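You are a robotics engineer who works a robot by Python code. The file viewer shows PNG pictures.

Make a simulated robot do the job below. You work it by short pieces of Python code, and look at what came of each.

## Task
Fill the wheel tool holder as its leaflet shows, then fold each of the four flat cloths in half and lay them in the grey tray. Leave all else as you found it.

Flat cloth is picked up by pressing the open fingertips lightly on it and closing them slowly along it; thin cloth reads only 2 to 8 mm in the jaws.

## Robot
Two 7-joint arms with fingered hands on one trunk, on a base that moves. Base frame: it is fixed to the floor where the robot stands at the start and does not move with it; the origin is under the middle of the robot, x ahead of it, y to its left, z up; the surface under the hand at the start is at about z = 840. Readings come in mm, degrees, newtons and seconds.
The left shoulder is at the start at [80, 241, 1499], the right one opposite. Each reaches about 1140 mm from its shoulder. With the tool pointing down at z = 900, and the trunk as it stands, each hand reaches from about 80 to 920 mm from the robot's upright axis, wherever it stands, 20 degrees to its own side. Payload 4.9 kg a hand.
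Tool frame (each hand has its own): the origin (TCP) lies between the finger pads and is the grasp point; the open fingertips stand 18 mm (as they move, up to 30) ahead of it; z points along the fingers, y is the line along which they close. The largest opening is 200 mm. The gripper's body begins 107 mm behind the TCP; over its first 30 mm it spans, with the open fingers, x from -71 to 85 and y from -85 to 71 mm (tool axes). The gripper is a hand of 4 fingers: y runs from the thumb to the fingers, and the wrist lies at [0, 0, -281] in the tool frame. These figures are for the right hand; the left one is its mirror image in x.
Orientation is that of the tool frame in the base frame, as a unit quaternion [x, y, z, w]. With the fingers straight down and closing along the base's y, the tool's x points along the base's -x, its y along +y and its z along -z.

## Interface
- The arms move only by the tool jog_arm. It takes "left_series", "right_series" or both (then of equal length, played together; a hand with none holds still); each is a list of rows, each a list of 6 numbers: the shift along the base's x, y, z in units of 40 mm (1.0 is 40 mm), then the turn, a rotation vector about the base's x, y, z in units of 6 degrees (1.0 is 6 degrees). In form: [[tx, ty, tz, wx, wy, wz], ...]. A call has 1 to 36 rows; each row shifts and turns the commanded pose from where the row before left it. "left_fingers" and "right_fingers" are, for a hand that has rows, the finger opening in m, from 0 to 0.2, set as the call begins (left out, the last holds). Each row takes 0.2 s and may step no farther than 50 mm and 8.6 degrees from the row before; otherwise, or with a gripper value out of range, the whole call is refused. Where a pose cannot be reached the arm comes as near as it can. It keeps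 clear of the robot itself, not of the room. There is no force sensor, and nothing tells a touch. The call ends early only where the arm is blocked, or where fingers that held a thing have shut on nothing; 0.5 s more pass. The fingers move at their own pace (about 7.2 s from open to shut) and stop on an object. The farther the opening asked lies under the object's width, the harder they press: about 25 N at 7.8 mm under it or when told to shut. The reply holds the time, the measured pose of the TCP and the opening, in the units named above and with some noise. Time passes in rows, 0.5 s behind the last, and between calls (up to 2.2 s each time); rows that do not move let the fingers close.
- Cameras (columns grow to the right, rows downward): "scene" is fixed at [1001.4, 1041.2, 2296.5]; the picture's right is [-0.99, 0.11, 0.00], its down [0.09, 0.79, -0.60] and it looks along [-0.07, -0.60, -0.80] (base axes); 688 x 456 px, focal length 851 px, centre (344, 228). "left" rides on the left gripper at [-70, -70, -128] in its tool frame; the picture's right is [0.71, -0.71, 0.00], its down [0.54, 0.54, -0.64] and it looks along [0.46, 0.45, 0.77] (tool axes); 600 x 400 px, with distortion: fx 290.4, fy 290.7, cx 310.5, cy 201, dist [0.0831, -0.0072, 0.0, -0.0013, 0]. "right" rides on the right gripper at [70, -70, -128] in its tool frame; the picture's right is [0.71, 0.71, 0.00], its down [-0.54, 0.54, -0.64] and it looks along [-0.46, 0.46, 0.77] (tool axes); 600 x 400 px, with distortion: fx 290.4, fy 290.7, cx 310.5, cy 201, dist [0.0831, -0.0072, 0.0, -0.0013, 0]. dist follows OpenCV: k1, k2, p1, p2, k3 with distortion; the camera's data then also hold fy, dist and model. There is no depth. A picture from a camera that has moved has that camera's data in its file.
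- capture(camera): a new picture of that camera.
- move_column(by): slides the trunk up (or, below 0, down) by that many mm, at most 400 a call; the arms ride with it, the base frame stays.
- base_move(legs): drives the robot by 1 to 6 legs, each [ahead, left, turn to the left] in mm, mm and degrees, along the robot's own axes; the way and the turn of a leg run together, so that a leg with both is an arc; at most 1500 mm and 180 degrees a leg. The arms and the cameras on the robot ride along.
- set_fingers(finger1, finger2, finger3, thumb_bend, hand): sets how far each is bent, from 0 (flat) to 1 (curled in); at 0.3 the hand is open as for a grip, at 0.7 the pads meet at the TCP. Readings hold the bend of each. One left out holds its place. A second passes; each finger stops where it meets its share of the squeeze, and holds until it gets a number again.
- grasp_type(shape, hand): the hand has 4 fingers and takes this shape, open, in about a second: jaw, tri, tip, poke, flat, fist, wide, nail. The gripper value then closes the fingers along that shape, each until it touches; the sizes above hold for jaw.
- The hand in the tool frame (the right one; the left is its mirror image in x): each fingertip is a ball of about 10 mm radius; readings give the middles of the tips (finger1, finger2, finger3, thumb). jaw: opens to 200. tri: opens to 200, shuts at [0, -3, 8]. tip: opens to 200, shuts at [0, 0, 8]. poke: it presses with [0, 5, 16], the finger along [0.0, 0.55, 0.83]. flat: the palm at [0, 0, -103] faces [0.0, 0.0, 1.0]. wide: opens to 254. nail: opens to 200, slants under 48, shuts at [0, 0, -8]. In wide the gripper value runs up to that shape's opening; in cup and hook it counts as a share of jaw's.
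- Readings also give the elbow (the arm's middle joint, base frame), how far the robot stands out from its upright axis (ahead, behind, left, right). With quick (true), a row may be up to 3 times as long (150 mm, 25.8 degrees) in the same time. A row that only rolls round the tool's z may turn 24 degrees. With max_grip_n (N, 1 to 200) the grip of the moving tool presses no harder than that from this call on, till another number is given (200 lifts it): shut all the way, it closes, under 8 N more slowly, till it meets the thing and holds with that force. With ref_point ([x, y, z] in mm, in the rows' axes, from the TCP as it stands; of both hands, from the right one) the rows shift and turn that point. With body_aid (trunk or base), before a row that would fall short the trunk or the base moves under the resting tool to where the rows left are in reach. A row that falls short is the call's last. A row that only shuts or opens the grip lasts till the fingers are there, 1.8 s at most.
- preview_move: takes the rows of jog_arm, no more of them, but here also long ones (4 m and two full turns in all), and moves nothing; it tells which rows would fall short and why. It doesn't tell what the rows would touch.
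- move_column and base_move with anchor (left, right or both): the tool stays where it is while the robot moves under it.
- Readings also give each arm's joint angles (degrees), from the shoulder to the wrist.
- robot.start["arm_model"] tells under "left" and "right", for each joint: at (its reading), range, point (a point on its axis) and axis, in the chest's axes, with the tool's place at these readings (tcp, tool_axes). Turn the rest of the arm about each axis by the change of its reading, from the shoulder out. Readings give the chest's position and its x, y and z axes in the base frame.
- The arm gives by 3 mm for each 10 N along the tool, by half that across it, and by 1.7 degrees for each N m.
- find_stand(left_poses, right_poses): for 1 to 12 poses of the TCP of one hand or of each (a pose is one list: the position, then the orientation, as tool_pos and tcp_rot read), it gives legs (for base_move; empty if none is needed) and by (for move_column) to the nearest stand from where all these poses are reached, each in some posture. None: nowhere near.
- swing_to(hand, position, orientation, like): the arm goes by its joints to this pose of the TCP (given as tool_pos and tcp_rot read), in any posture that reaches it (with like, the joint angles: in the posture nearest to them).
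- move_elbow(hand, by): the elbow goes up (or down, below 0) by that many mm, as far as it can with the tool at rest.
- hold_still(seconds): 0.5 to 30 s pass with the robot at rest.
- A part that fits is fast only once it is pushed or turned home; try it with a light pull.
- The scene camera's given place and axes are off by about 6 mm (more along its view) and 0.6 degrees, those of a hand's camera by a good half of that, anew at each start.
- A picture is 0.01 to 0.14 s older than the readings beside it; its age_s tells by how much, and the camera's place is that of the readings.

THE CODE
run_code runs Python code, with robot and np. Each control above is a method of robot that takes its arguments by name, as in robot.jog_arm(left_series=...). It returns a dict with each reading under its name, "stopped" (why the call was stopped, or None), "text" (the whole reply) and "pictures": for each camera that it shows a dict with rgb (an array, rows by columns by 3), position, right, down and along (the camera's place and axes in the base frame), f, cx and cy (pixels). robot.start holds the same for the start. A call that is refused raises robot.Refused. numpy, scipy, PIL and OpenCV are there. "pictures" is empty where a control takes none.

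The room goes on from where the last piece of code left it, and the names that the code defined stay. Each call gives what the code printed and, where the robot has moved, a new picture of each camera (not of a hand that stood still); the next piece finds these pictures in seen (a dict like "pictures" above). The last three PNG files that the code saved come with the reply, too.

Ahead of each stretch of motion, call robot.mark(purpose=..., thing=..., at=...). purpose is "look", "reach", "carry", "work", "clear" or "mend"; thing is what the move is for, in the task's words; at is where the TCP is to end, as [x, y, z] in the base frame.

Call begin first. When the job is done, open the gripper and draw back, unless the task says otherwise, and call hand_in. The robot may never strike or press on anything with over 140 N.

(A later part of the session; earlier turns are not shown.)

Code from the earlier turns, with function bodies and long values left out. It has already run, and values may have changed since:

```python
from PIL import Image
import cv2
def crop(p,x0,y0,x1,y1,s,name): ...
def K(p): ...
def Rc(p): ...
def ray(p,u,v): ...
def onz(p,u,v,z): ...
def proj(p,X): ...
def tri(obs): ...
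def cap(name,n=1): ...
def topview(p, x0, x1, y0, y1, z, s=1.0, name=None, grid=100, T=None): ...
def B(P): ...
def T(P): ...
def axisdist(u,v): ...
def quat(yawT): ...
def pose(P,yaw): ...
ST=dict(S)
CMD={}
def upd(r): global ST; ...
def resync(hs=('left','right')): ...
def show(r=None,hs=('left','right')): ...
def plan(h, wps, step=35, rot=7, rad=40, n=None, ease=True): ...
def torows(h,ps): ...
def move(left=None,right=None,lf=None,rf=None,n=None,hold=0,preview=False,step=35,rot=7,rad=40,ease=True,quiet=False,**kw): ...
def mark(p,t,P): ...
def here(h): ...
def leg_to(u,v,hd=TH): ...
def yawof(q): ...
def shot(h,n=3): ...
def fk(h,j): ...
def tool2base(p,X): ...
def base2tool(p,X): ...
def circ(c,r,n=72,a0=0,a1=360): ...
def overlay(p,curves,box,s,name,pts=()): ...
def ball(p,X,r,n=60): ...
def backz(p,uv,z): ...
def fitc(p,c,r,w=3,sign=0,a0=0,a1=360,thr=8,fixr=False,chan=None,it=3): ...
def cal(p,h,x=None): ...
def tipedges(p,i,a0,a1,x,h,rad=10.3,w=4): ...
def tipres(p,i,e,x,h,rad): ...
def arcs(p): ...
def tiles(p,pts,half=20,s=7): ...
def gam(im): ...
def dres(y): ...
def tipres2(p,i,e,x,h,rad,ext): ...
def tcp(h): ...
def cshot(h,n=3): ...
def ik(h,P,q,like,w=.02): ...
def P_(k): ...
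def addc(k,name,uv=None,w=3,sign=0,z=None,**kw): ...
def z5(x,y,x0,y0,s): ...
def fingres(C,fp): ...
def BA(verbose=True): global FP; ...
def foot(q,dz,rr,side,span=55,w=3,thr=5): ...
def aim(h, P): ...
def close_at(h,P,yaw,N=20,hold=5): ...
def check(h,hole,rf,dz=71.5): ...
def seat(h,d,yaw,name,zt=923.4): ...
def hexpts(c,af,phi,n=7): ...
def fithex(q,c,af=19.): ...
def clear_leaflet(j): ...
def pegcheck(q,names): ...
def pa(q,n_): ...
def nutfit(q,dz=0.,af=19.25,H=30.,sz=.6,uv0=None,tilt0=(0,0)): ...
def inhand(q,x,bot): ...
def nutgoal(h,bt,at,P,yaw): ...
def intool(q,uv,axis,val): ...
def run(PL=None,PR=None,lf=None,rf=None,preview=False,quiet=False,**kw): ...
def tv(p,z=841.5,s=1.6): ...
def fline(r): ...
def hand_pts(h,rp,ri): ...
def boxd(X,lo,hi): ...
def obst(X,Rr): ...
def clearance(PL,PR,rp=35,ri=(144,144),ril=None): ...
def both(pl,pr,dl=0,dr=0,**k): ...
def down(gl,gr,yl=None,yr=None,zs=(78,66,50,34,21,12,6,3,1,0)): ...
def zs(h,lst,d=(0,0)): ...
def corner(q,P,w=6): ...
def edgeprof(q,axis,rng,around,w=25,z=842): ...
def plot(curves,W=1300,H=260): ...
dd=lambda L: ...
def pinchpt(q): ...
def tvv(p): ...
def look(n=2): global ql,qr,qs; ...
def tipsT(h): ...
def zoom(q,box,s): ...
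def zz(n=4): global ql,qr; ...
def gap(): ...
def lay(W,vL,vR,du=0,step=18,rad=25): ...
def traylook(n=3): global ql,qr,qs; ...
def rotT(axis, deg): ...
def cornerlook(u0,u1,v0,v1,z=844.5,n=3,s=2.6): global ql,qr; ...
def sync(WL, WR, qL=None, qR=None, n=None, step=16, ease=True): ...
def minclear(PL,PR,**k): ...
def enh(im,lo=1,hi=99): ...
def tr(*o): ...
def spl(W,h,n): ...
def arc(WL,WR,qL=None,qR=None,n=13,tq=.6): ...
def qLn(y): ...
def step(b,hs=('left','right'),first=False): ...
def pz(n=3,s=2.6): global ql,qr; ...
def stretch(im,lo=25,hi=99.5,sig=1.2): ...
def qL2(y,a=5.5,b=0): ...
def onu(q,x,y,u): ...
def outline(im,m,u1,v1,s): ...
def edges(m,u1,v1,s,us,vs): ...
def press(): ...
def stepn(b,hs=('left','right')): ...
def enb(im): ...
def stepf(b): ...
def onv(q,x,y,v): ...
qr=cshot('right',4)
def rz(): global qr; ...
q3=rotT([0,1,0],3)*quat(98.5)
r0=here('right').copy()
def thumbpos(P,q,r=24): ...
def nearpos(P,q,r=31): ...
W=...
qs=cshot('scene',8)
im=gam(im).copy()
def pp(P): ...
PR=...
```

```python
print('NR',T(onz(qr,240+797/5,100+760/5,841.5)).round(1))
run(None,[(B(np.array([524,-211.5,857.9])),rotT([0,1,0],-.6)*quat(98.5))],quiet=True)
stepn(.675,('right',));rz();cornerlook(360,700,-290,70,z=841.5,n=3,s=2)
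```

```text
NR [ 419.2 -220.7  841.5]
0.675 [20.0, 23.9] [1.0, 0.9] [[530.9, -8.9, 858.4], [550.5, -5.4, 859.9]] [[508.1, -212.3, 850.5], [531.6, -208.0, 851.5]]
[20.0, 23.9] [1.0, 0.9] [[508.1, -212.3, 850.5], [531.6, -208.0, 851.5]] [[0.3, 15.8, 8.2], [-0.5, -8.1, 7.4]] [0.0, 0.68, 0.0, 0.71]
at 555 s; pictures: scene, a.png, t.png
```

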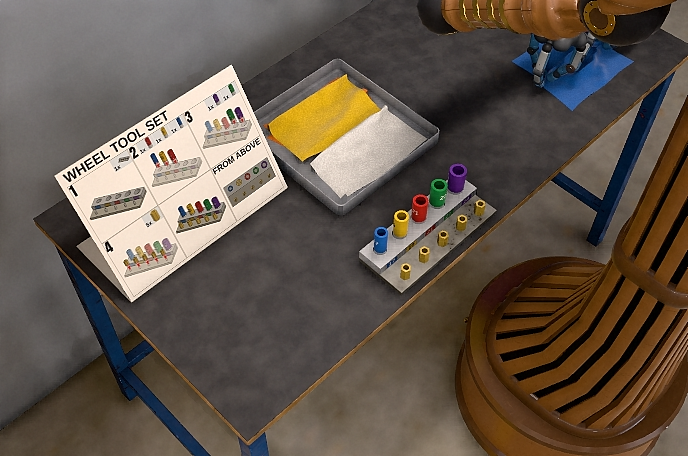

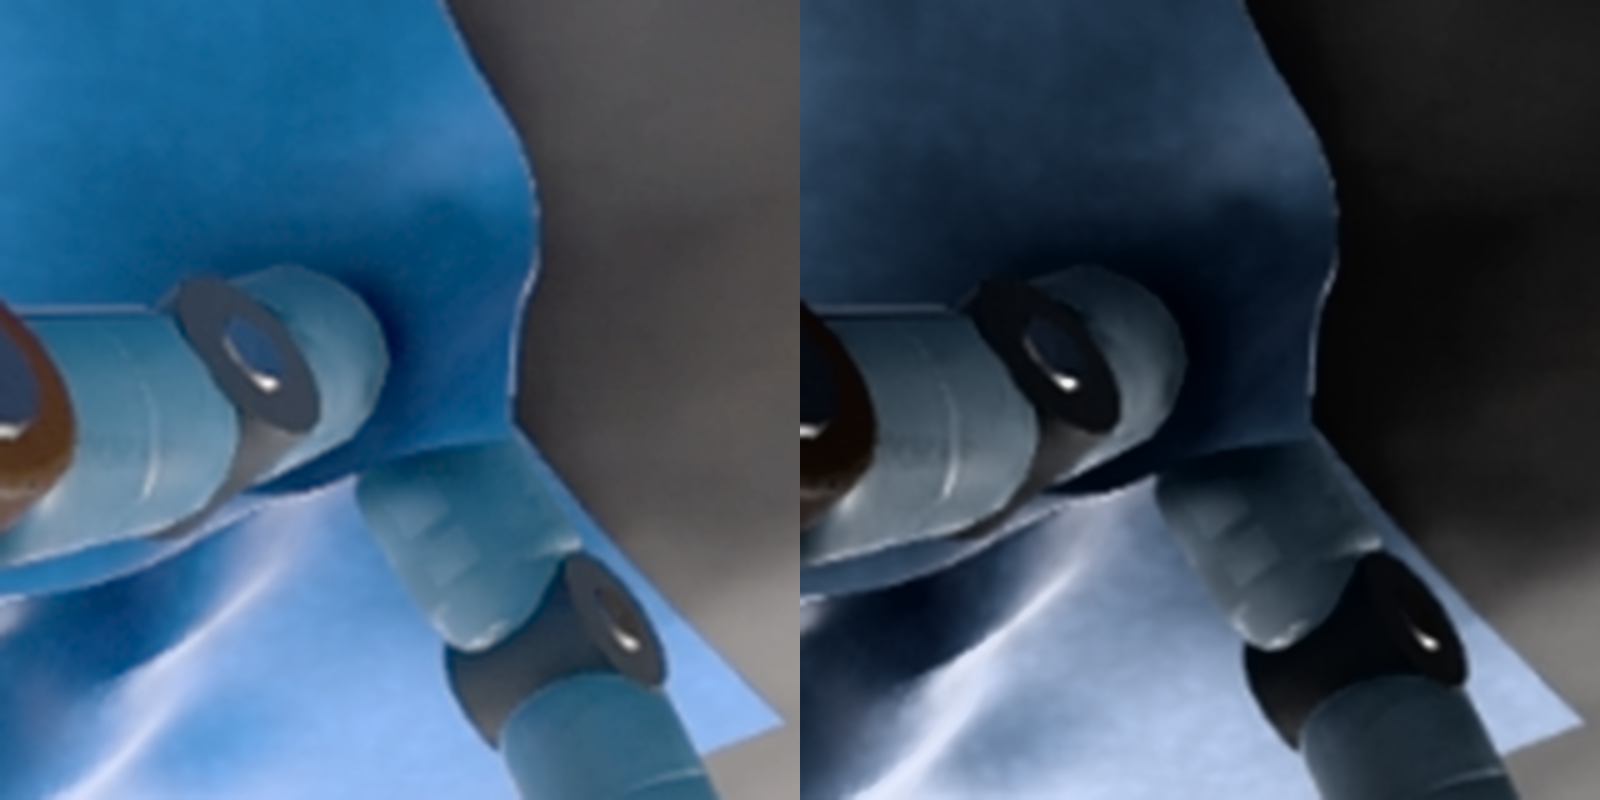

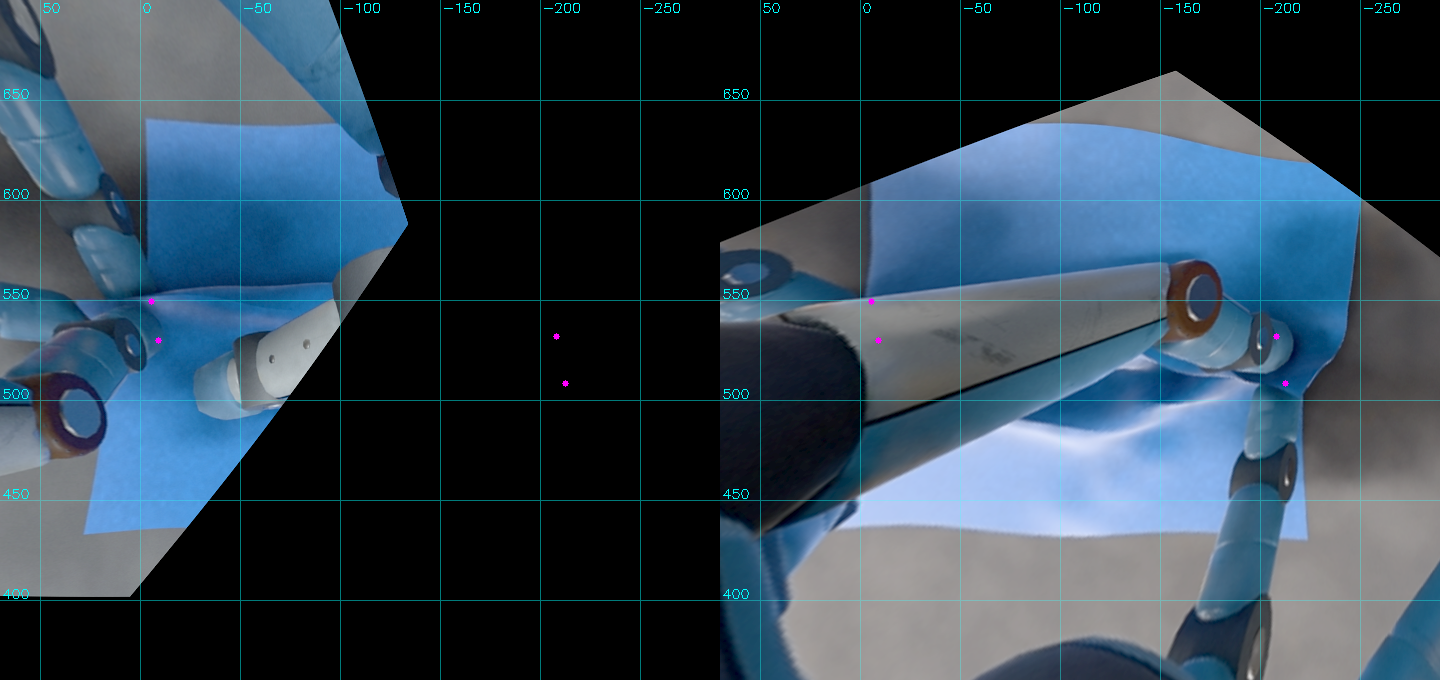

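```python
mark('mend','blue cloth',here('right'))
upd(robot.set_fingers(thumb_bend=.63,hand='right'));rz();cornerlook(360,700,-290,70,z=841.5,n=3,s=2)
```

```text
[20.0, 45.4] [0.9, 1.6] [[506.6, -212.3, 851.3], [551.4, -204.8, 851.7]] [[0.3, 18.0, 8.1], [-0.5, -27.4, 8.0]] [0.0, 0.67, 0.0, 0.63]
at 556 s; pictures: scene, a.png, t.png
```

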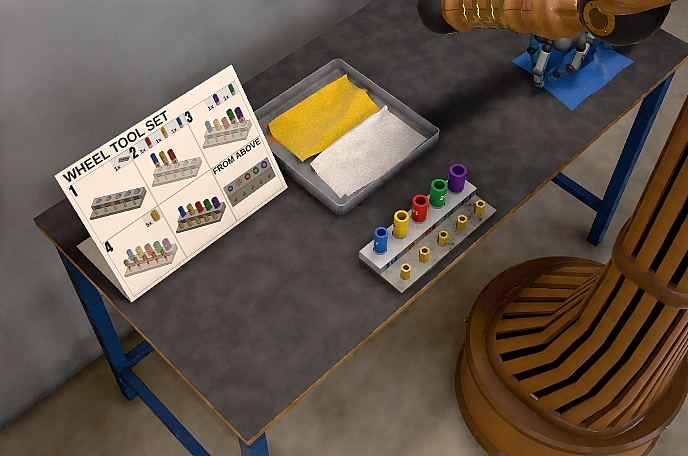

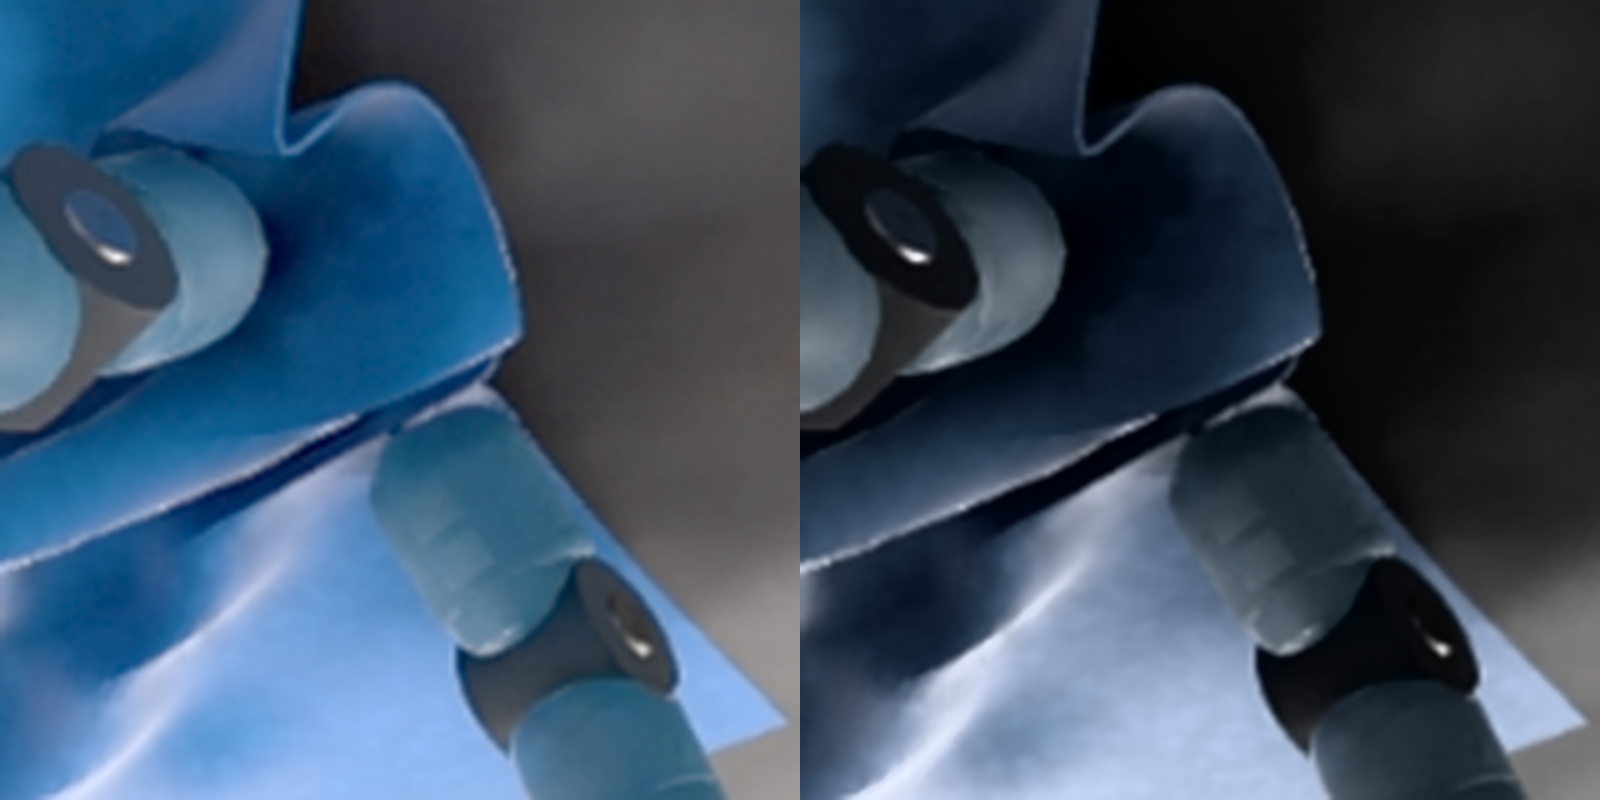

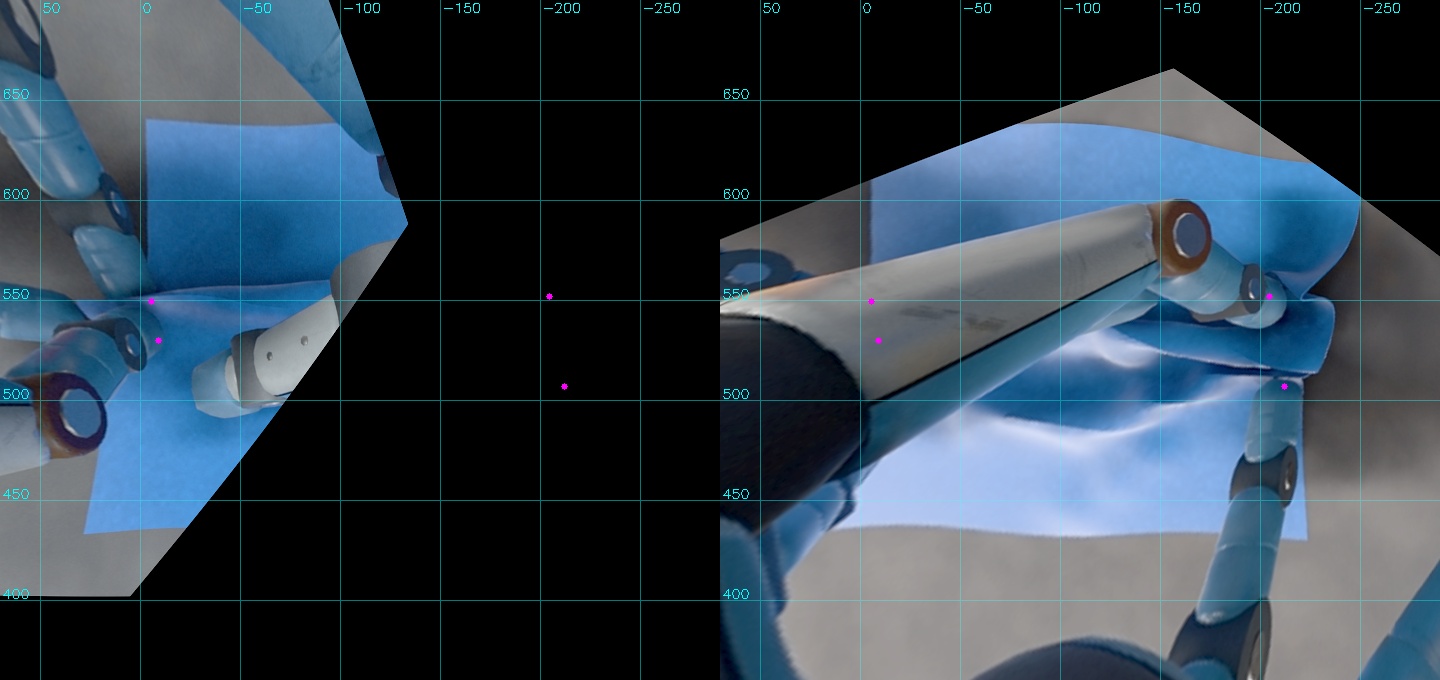

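```python
upd(robot.set_fingers(thumb_bend=.575,finger2=.58,hand='right'));print(gap(),press())
if ST['right_bend'][1]>.6: upd(robot.hold_still(seconds=.8))
rz();cornerlook(360,700,-290,70,z=841.5,n=3,s=2)
Image.fromarray(enb(np.array(Image.fromarray(qr['rgb']).crop((150,20,450,320)).resize((1050,1050),Image.LANCZOS)))).save('s.png')
```

```text
[20.0, 71.8] [1.0, 0.7]
[20.0, 82.7] [0.9, 1.2] [[483.2, -214.8, 851.2], [565.1, -203.8, 851.3]] [[-0.4, 41.3, 7.6], [0.7, -41.4, 8.1]] [0.0, 0.58, 0.0, 0.57]
at 559 s; pictures: scene, right, a.png, t.png, s.png
```

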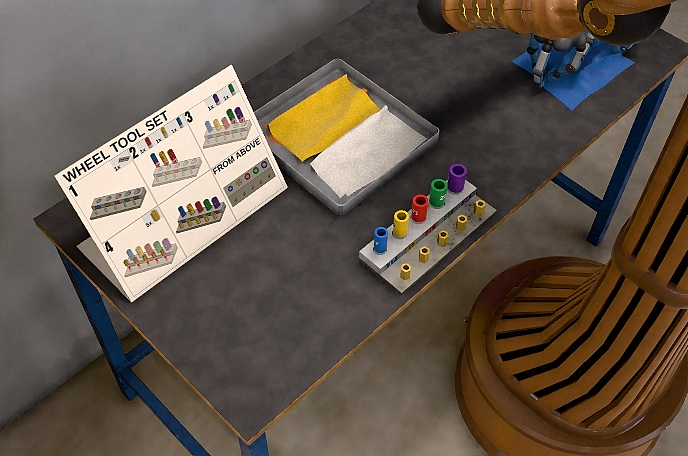

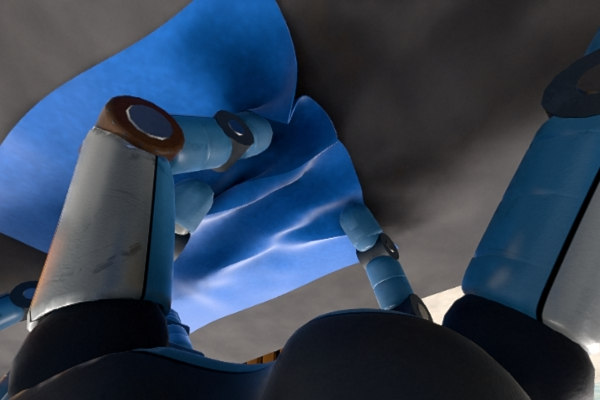

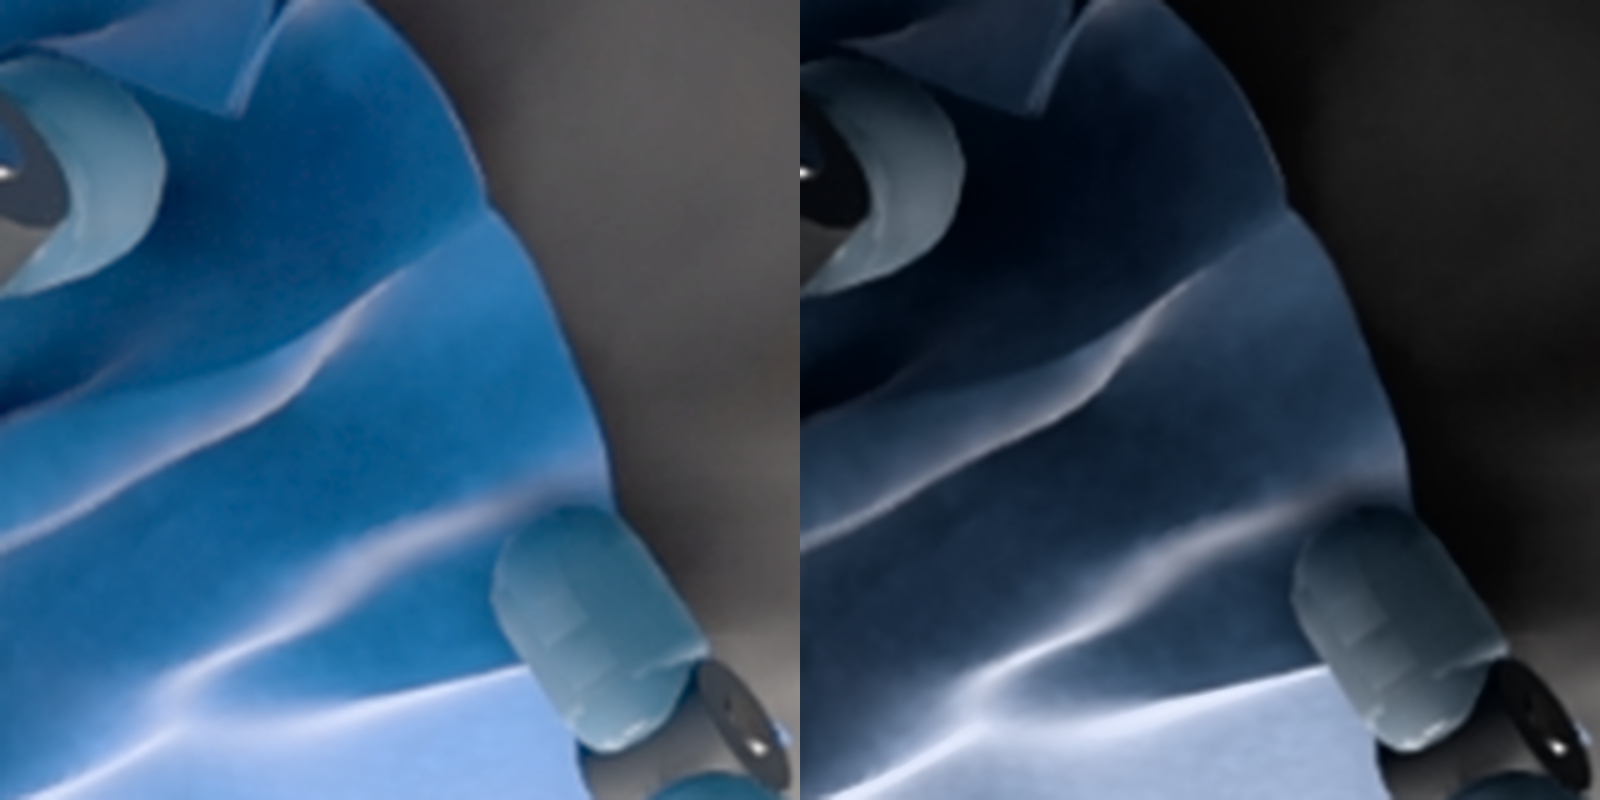

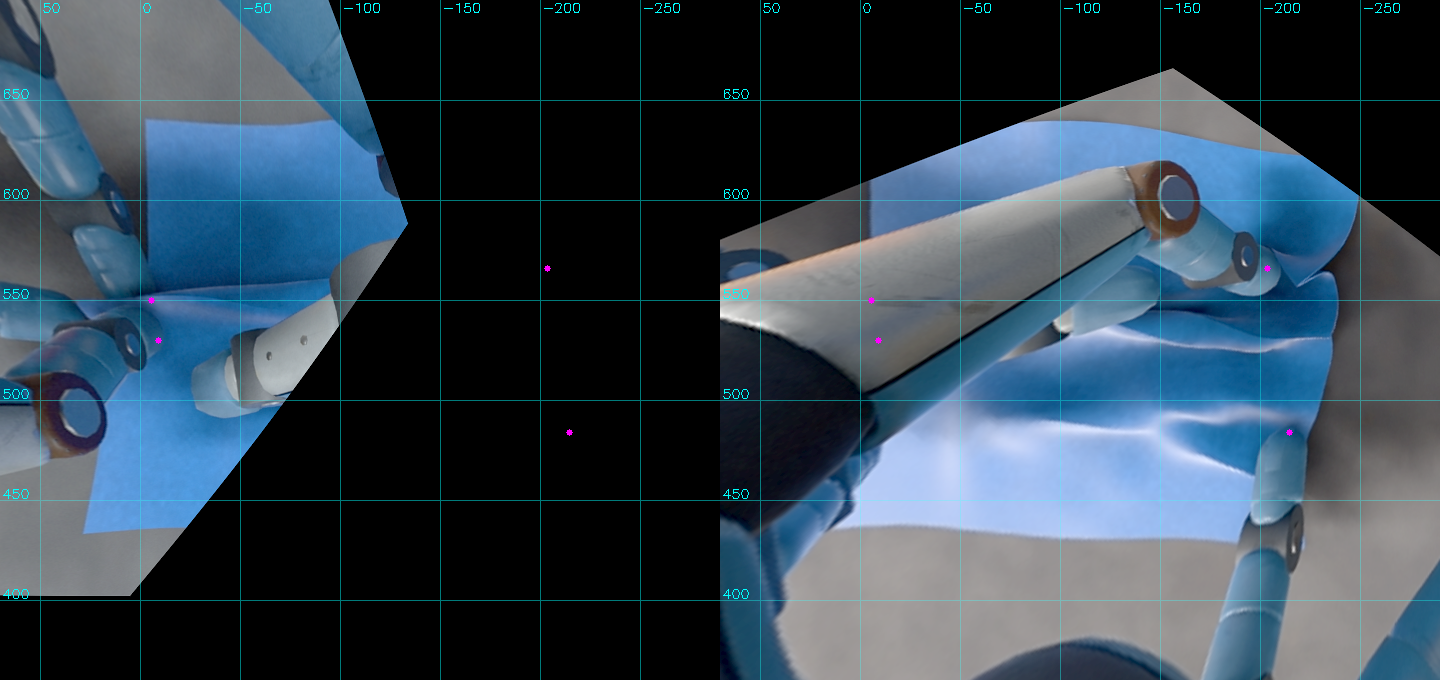

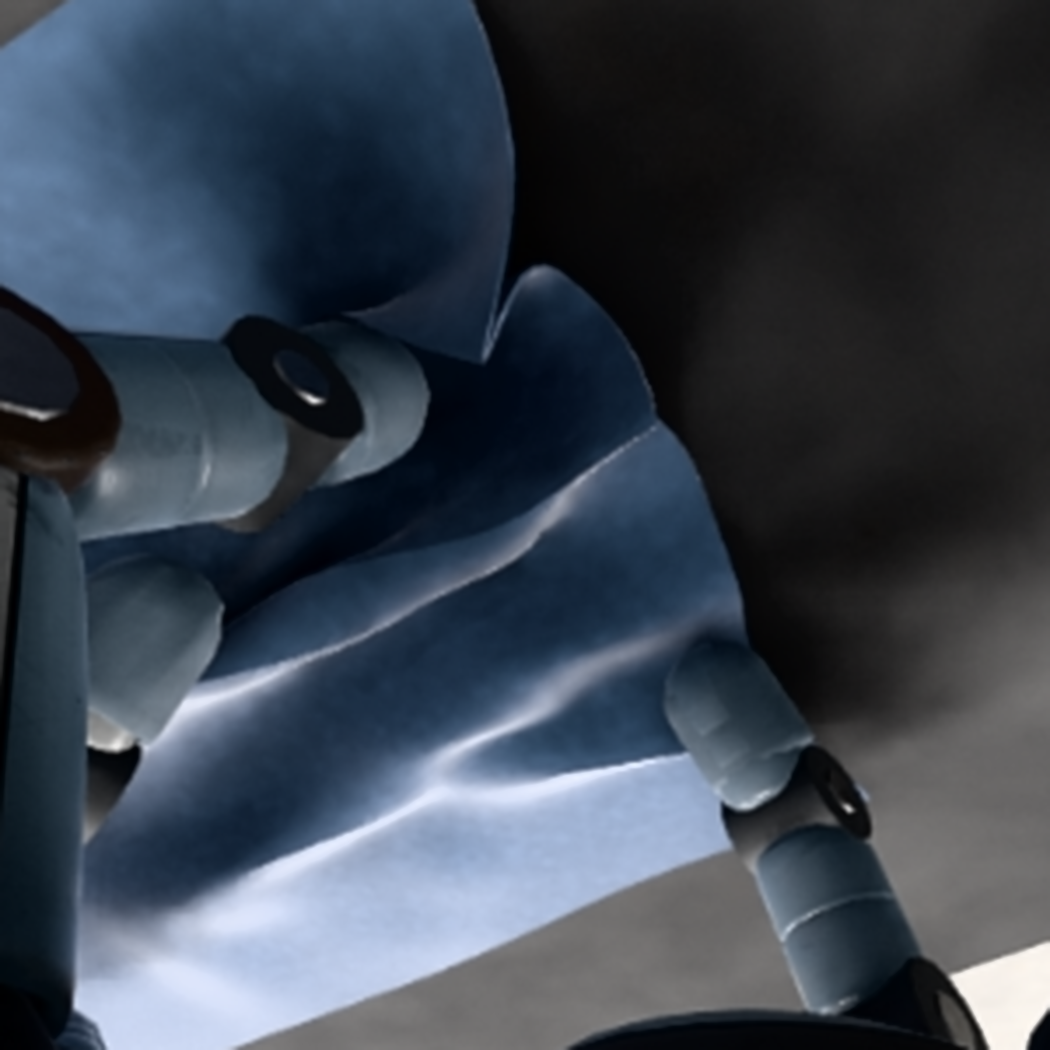

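```python
upd(robot.set_fingers(finger2=.505,hand='right'));print(gap(),press())
if ST['right_bend'][1]>.52: upd(robot.hold_still(seconds=.6))
rz();cornerlook(360,700,-290,70,z=841.5,n=3,s=2)
def big(): Image.fromarray(enb(np.array(Image.fromarray(qr['rgb']).crop((150,20,450,320)).resize((1050,1050),Image.LANCZOS)))).save('s.png')
big()
```

```text
[20.0, 105.0] [0.9, 1.3]
[20.0, 105.0] [0.9, 1.3] [[462.3, -219.1, 852.1], [566.0, -202.6, 851.9]] [[0.9, 62.4, 6.6], [-0.2, -42.6, 7.6]] [0.0, 0.49, 0.0, 0.57]
at 561 s; pictures: scene, a.png, t.png, s.png
```

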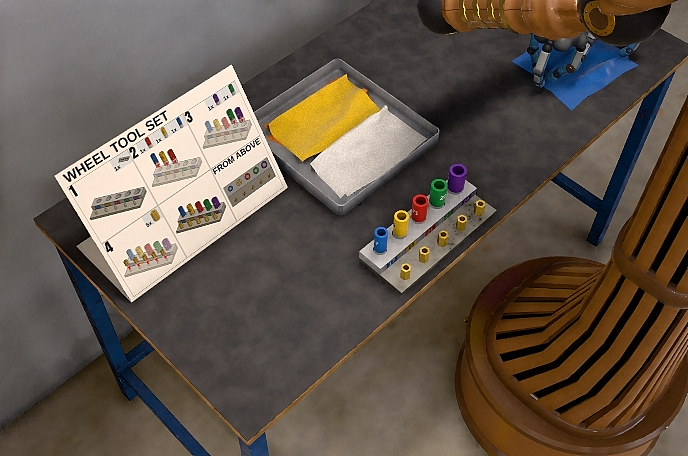

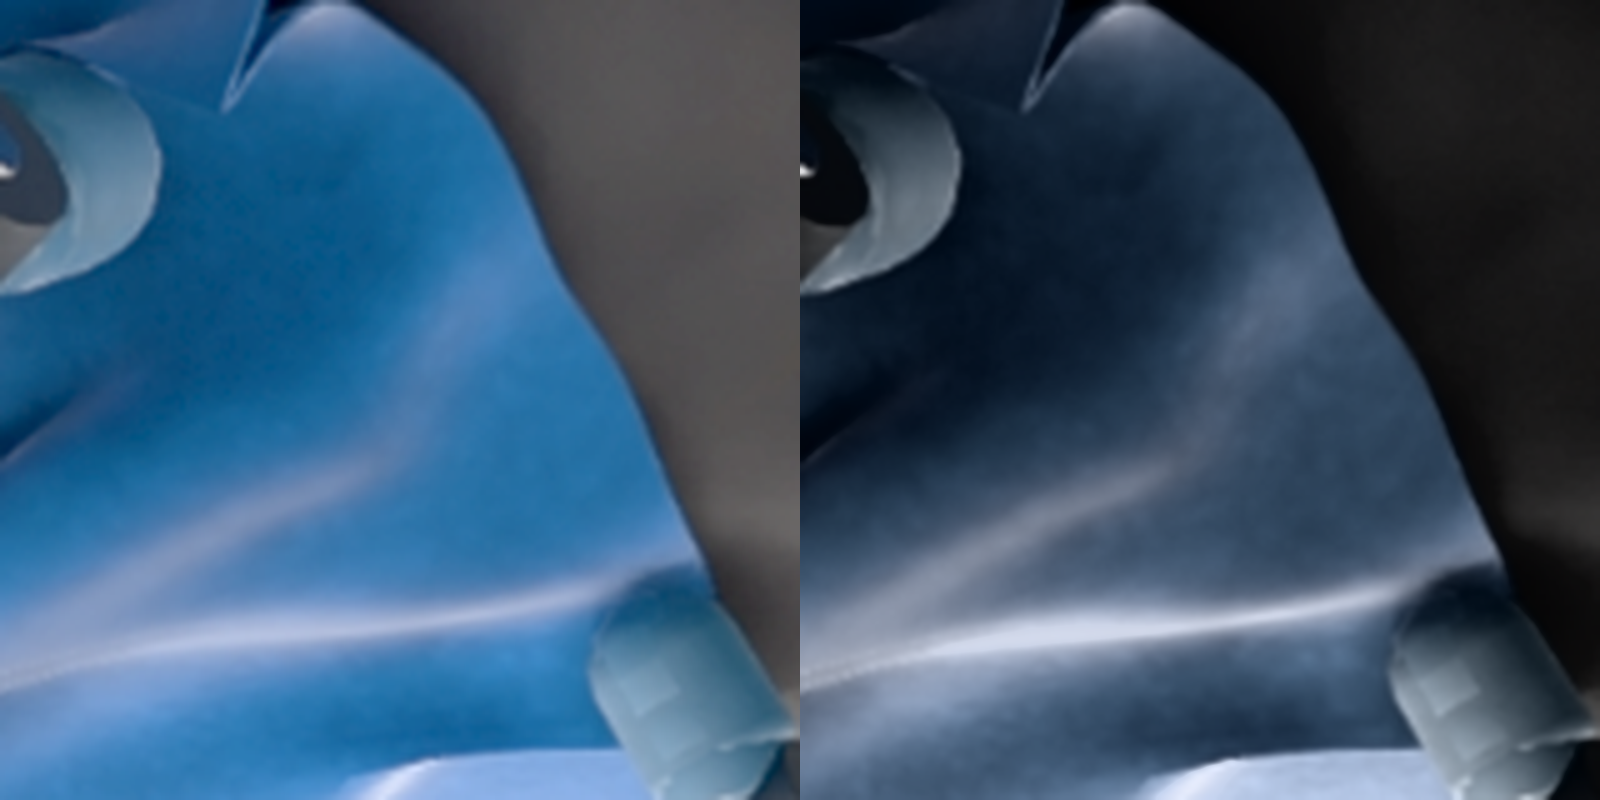

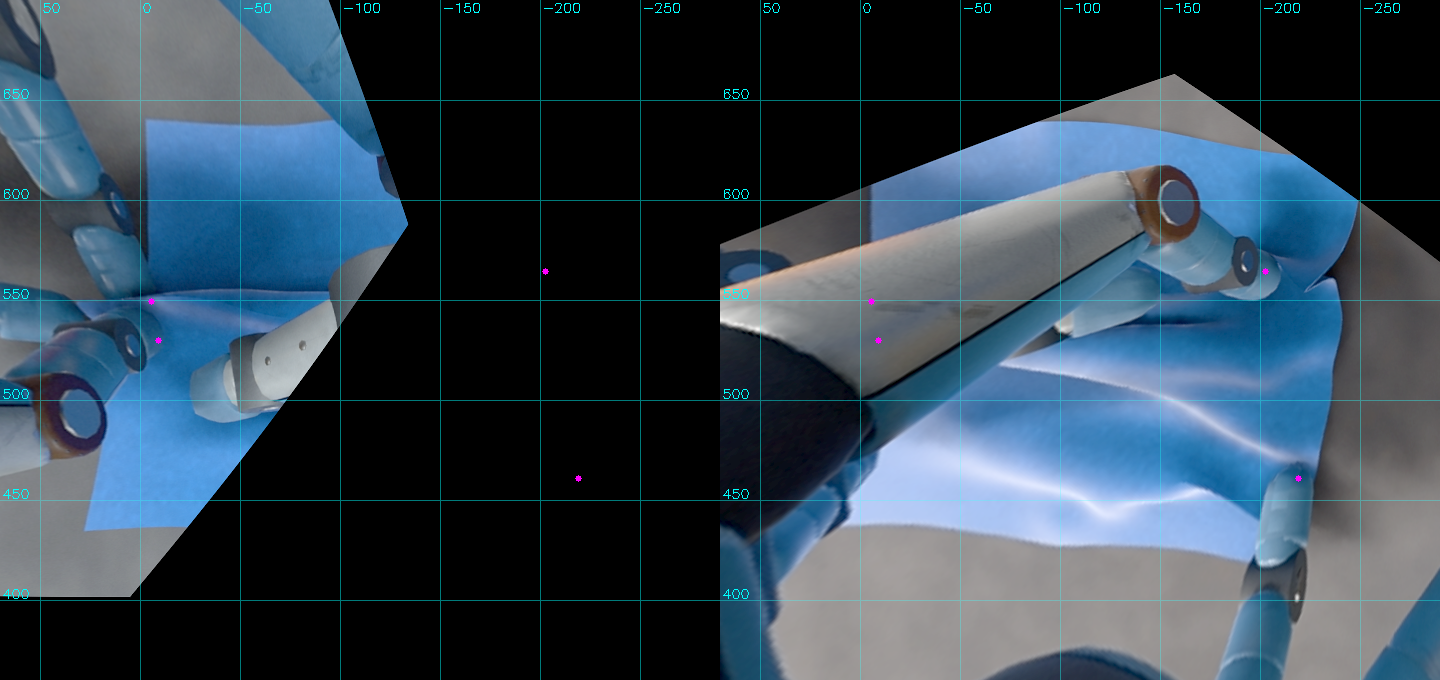

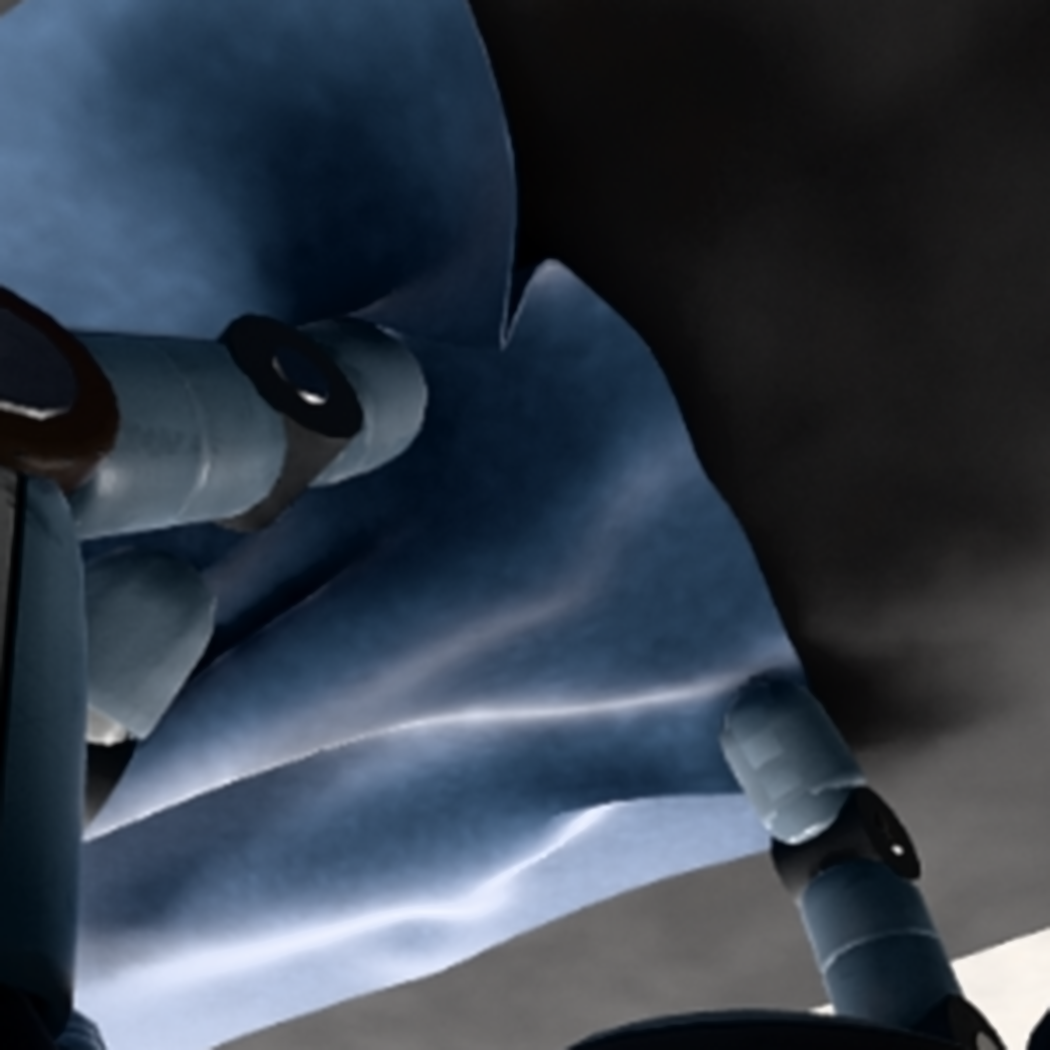

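```python
mark('reach','blue cloth',[516,-211.5,858])
q0=quat(98.5)
run(None,[(B(np.array([524,-211.5,861.5])),q0),(B(np.array([524,-211.5,865.5])),q0)],quiet=True)
upd(robot.set_fingers(finger2=.612,thumb_bend=.612,hand='right'))
rz();cornerlook(360,700,-290,70,z=841.5,n=3,s=2);big()
```

```text
[20.0, 72.9] [1.0, -0.2] [[482.3, -215.4, 855.6], [554.5, -204.7, 857.6]] [[-0.3, 41.3, 9.9], [-0.3, -31.6, 7.6]] [0.0, 0.57, 0.0, 0.61]
at 563 s; pictures: scene, right, a.png, t.png, s.png
```

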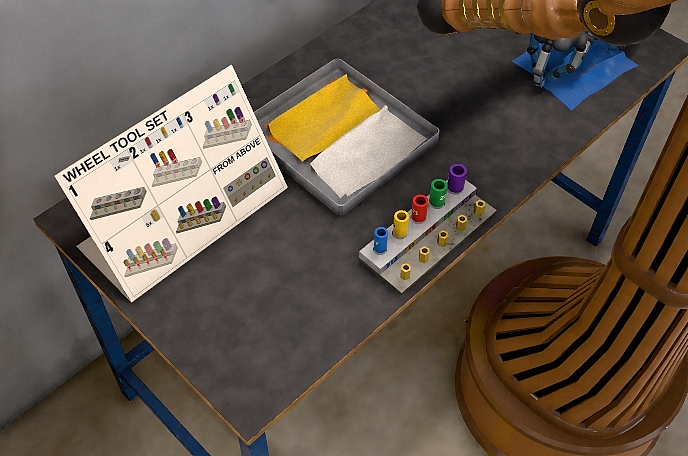

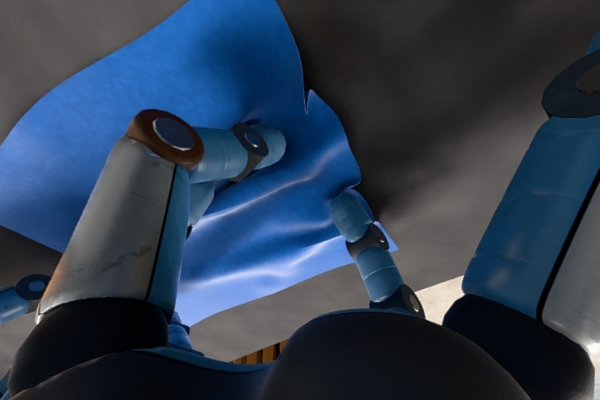

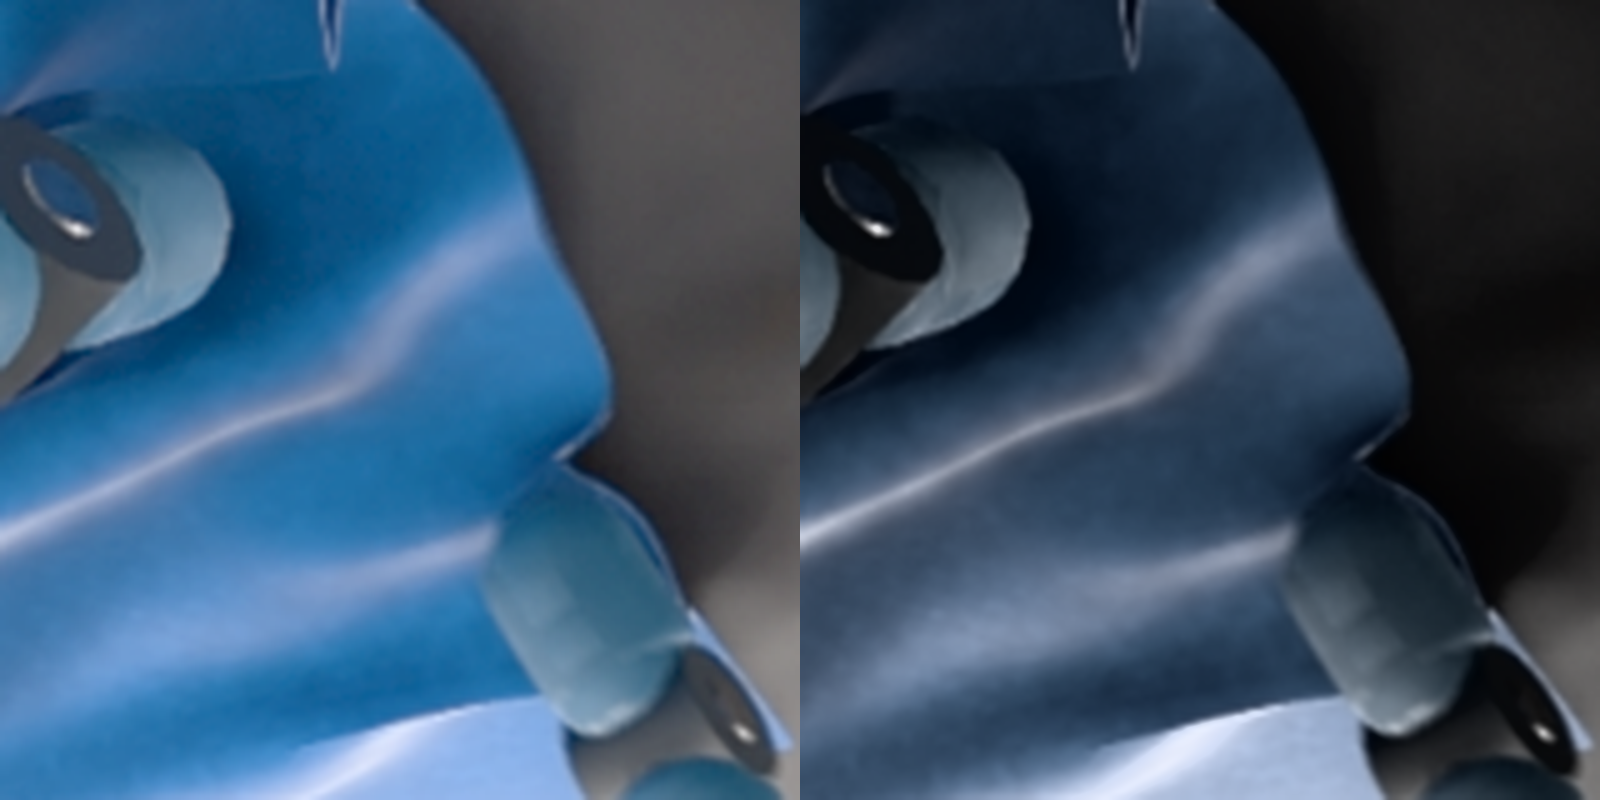

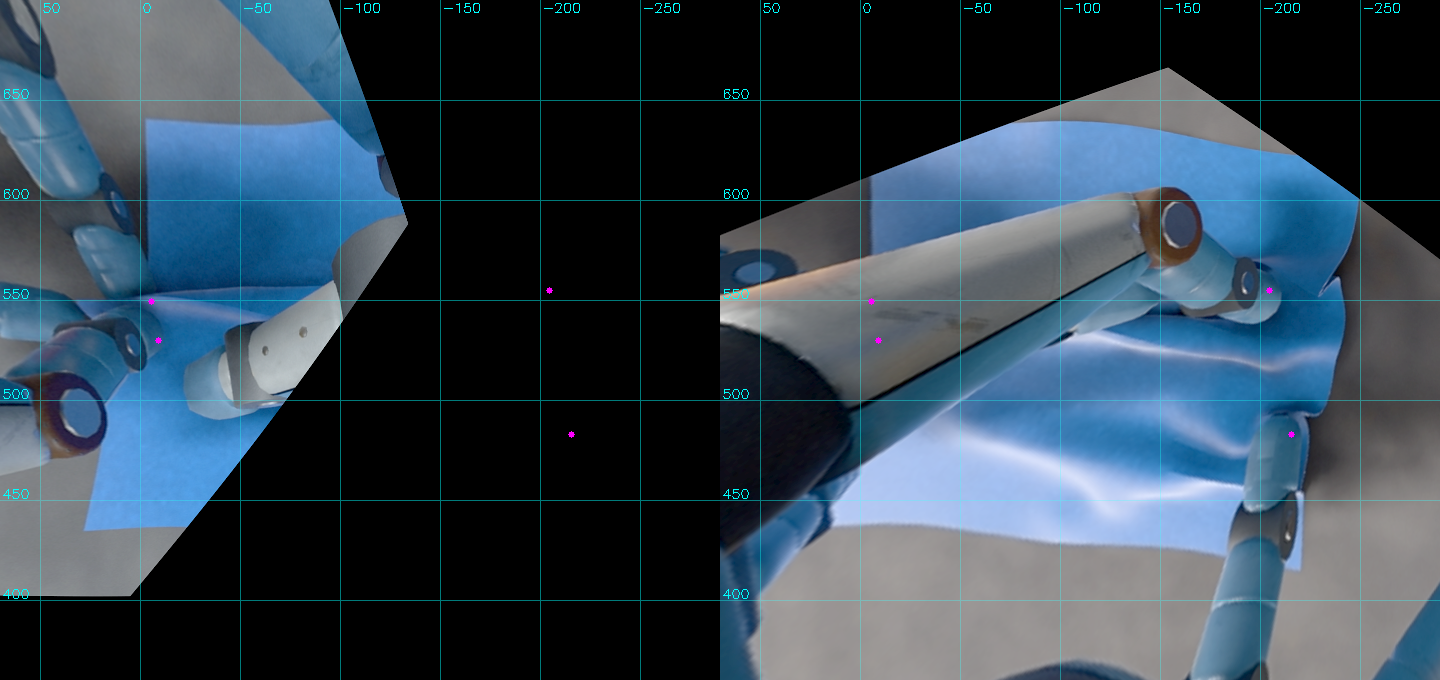

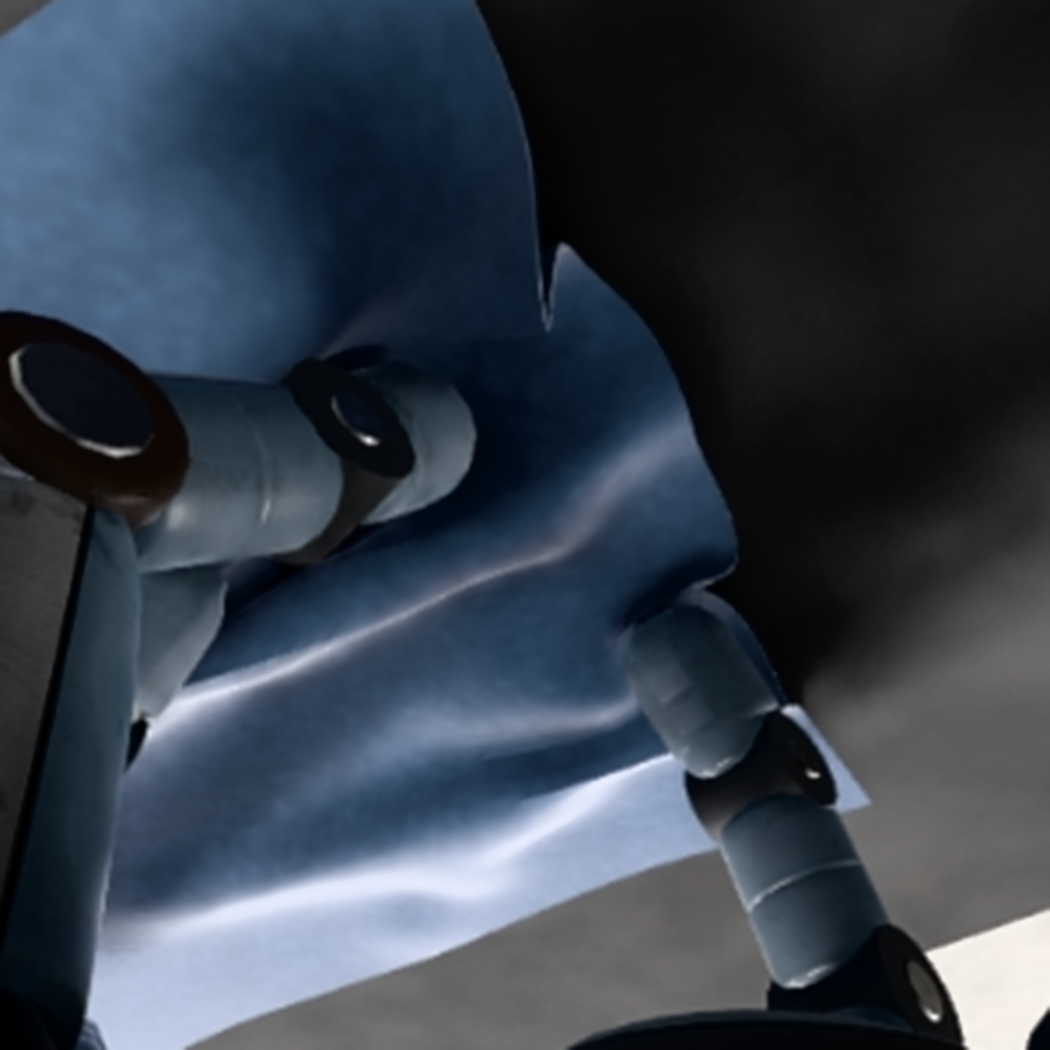

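```python
mark('mend','blue cloth',[524,-211.5,857.9])
q=rotT([0,1,0],-.5)*quat(98.5)
run(None,[(B(np.array([524,-211.5,860.5])),q),(B(np.array([524,-211.5,857.9])),q)],quiet=True);print(gap(),press(),tipsT('right')[[1,3]].tolist())
upd(robot.set_fingers(finger2=.515,hand='right'));print(gap(),press(),ST['right_bend'])
if ST['right_bend'][1]>.53: upd(robot.hold_still(seconds=.7))
rz();cornerlook(360,700,-290,70,z=841.5,n=3,s=2);big()
```

```text
[20.0, 62.7] [1.1, 2.0] [[492.1, -213.2, 851.6], [554.1, -204.2, 852.4]]
[20.0, 79.1] [0.9, 1.3] [0.0, 0.55, 0.0, 0.61]
[20.0, 88.8] [0.8, 1.6] [[468.9, -218.1, 850.8], [556.6, -204.2, 851.4]] [[0.4, 56.2, 8.4], [-0.3, -32.6, 8.3]] [0.0, 0.52, 0.0, 0.61]
at 566 s; pictures: scene, right, a.png, t.png, s.png
```

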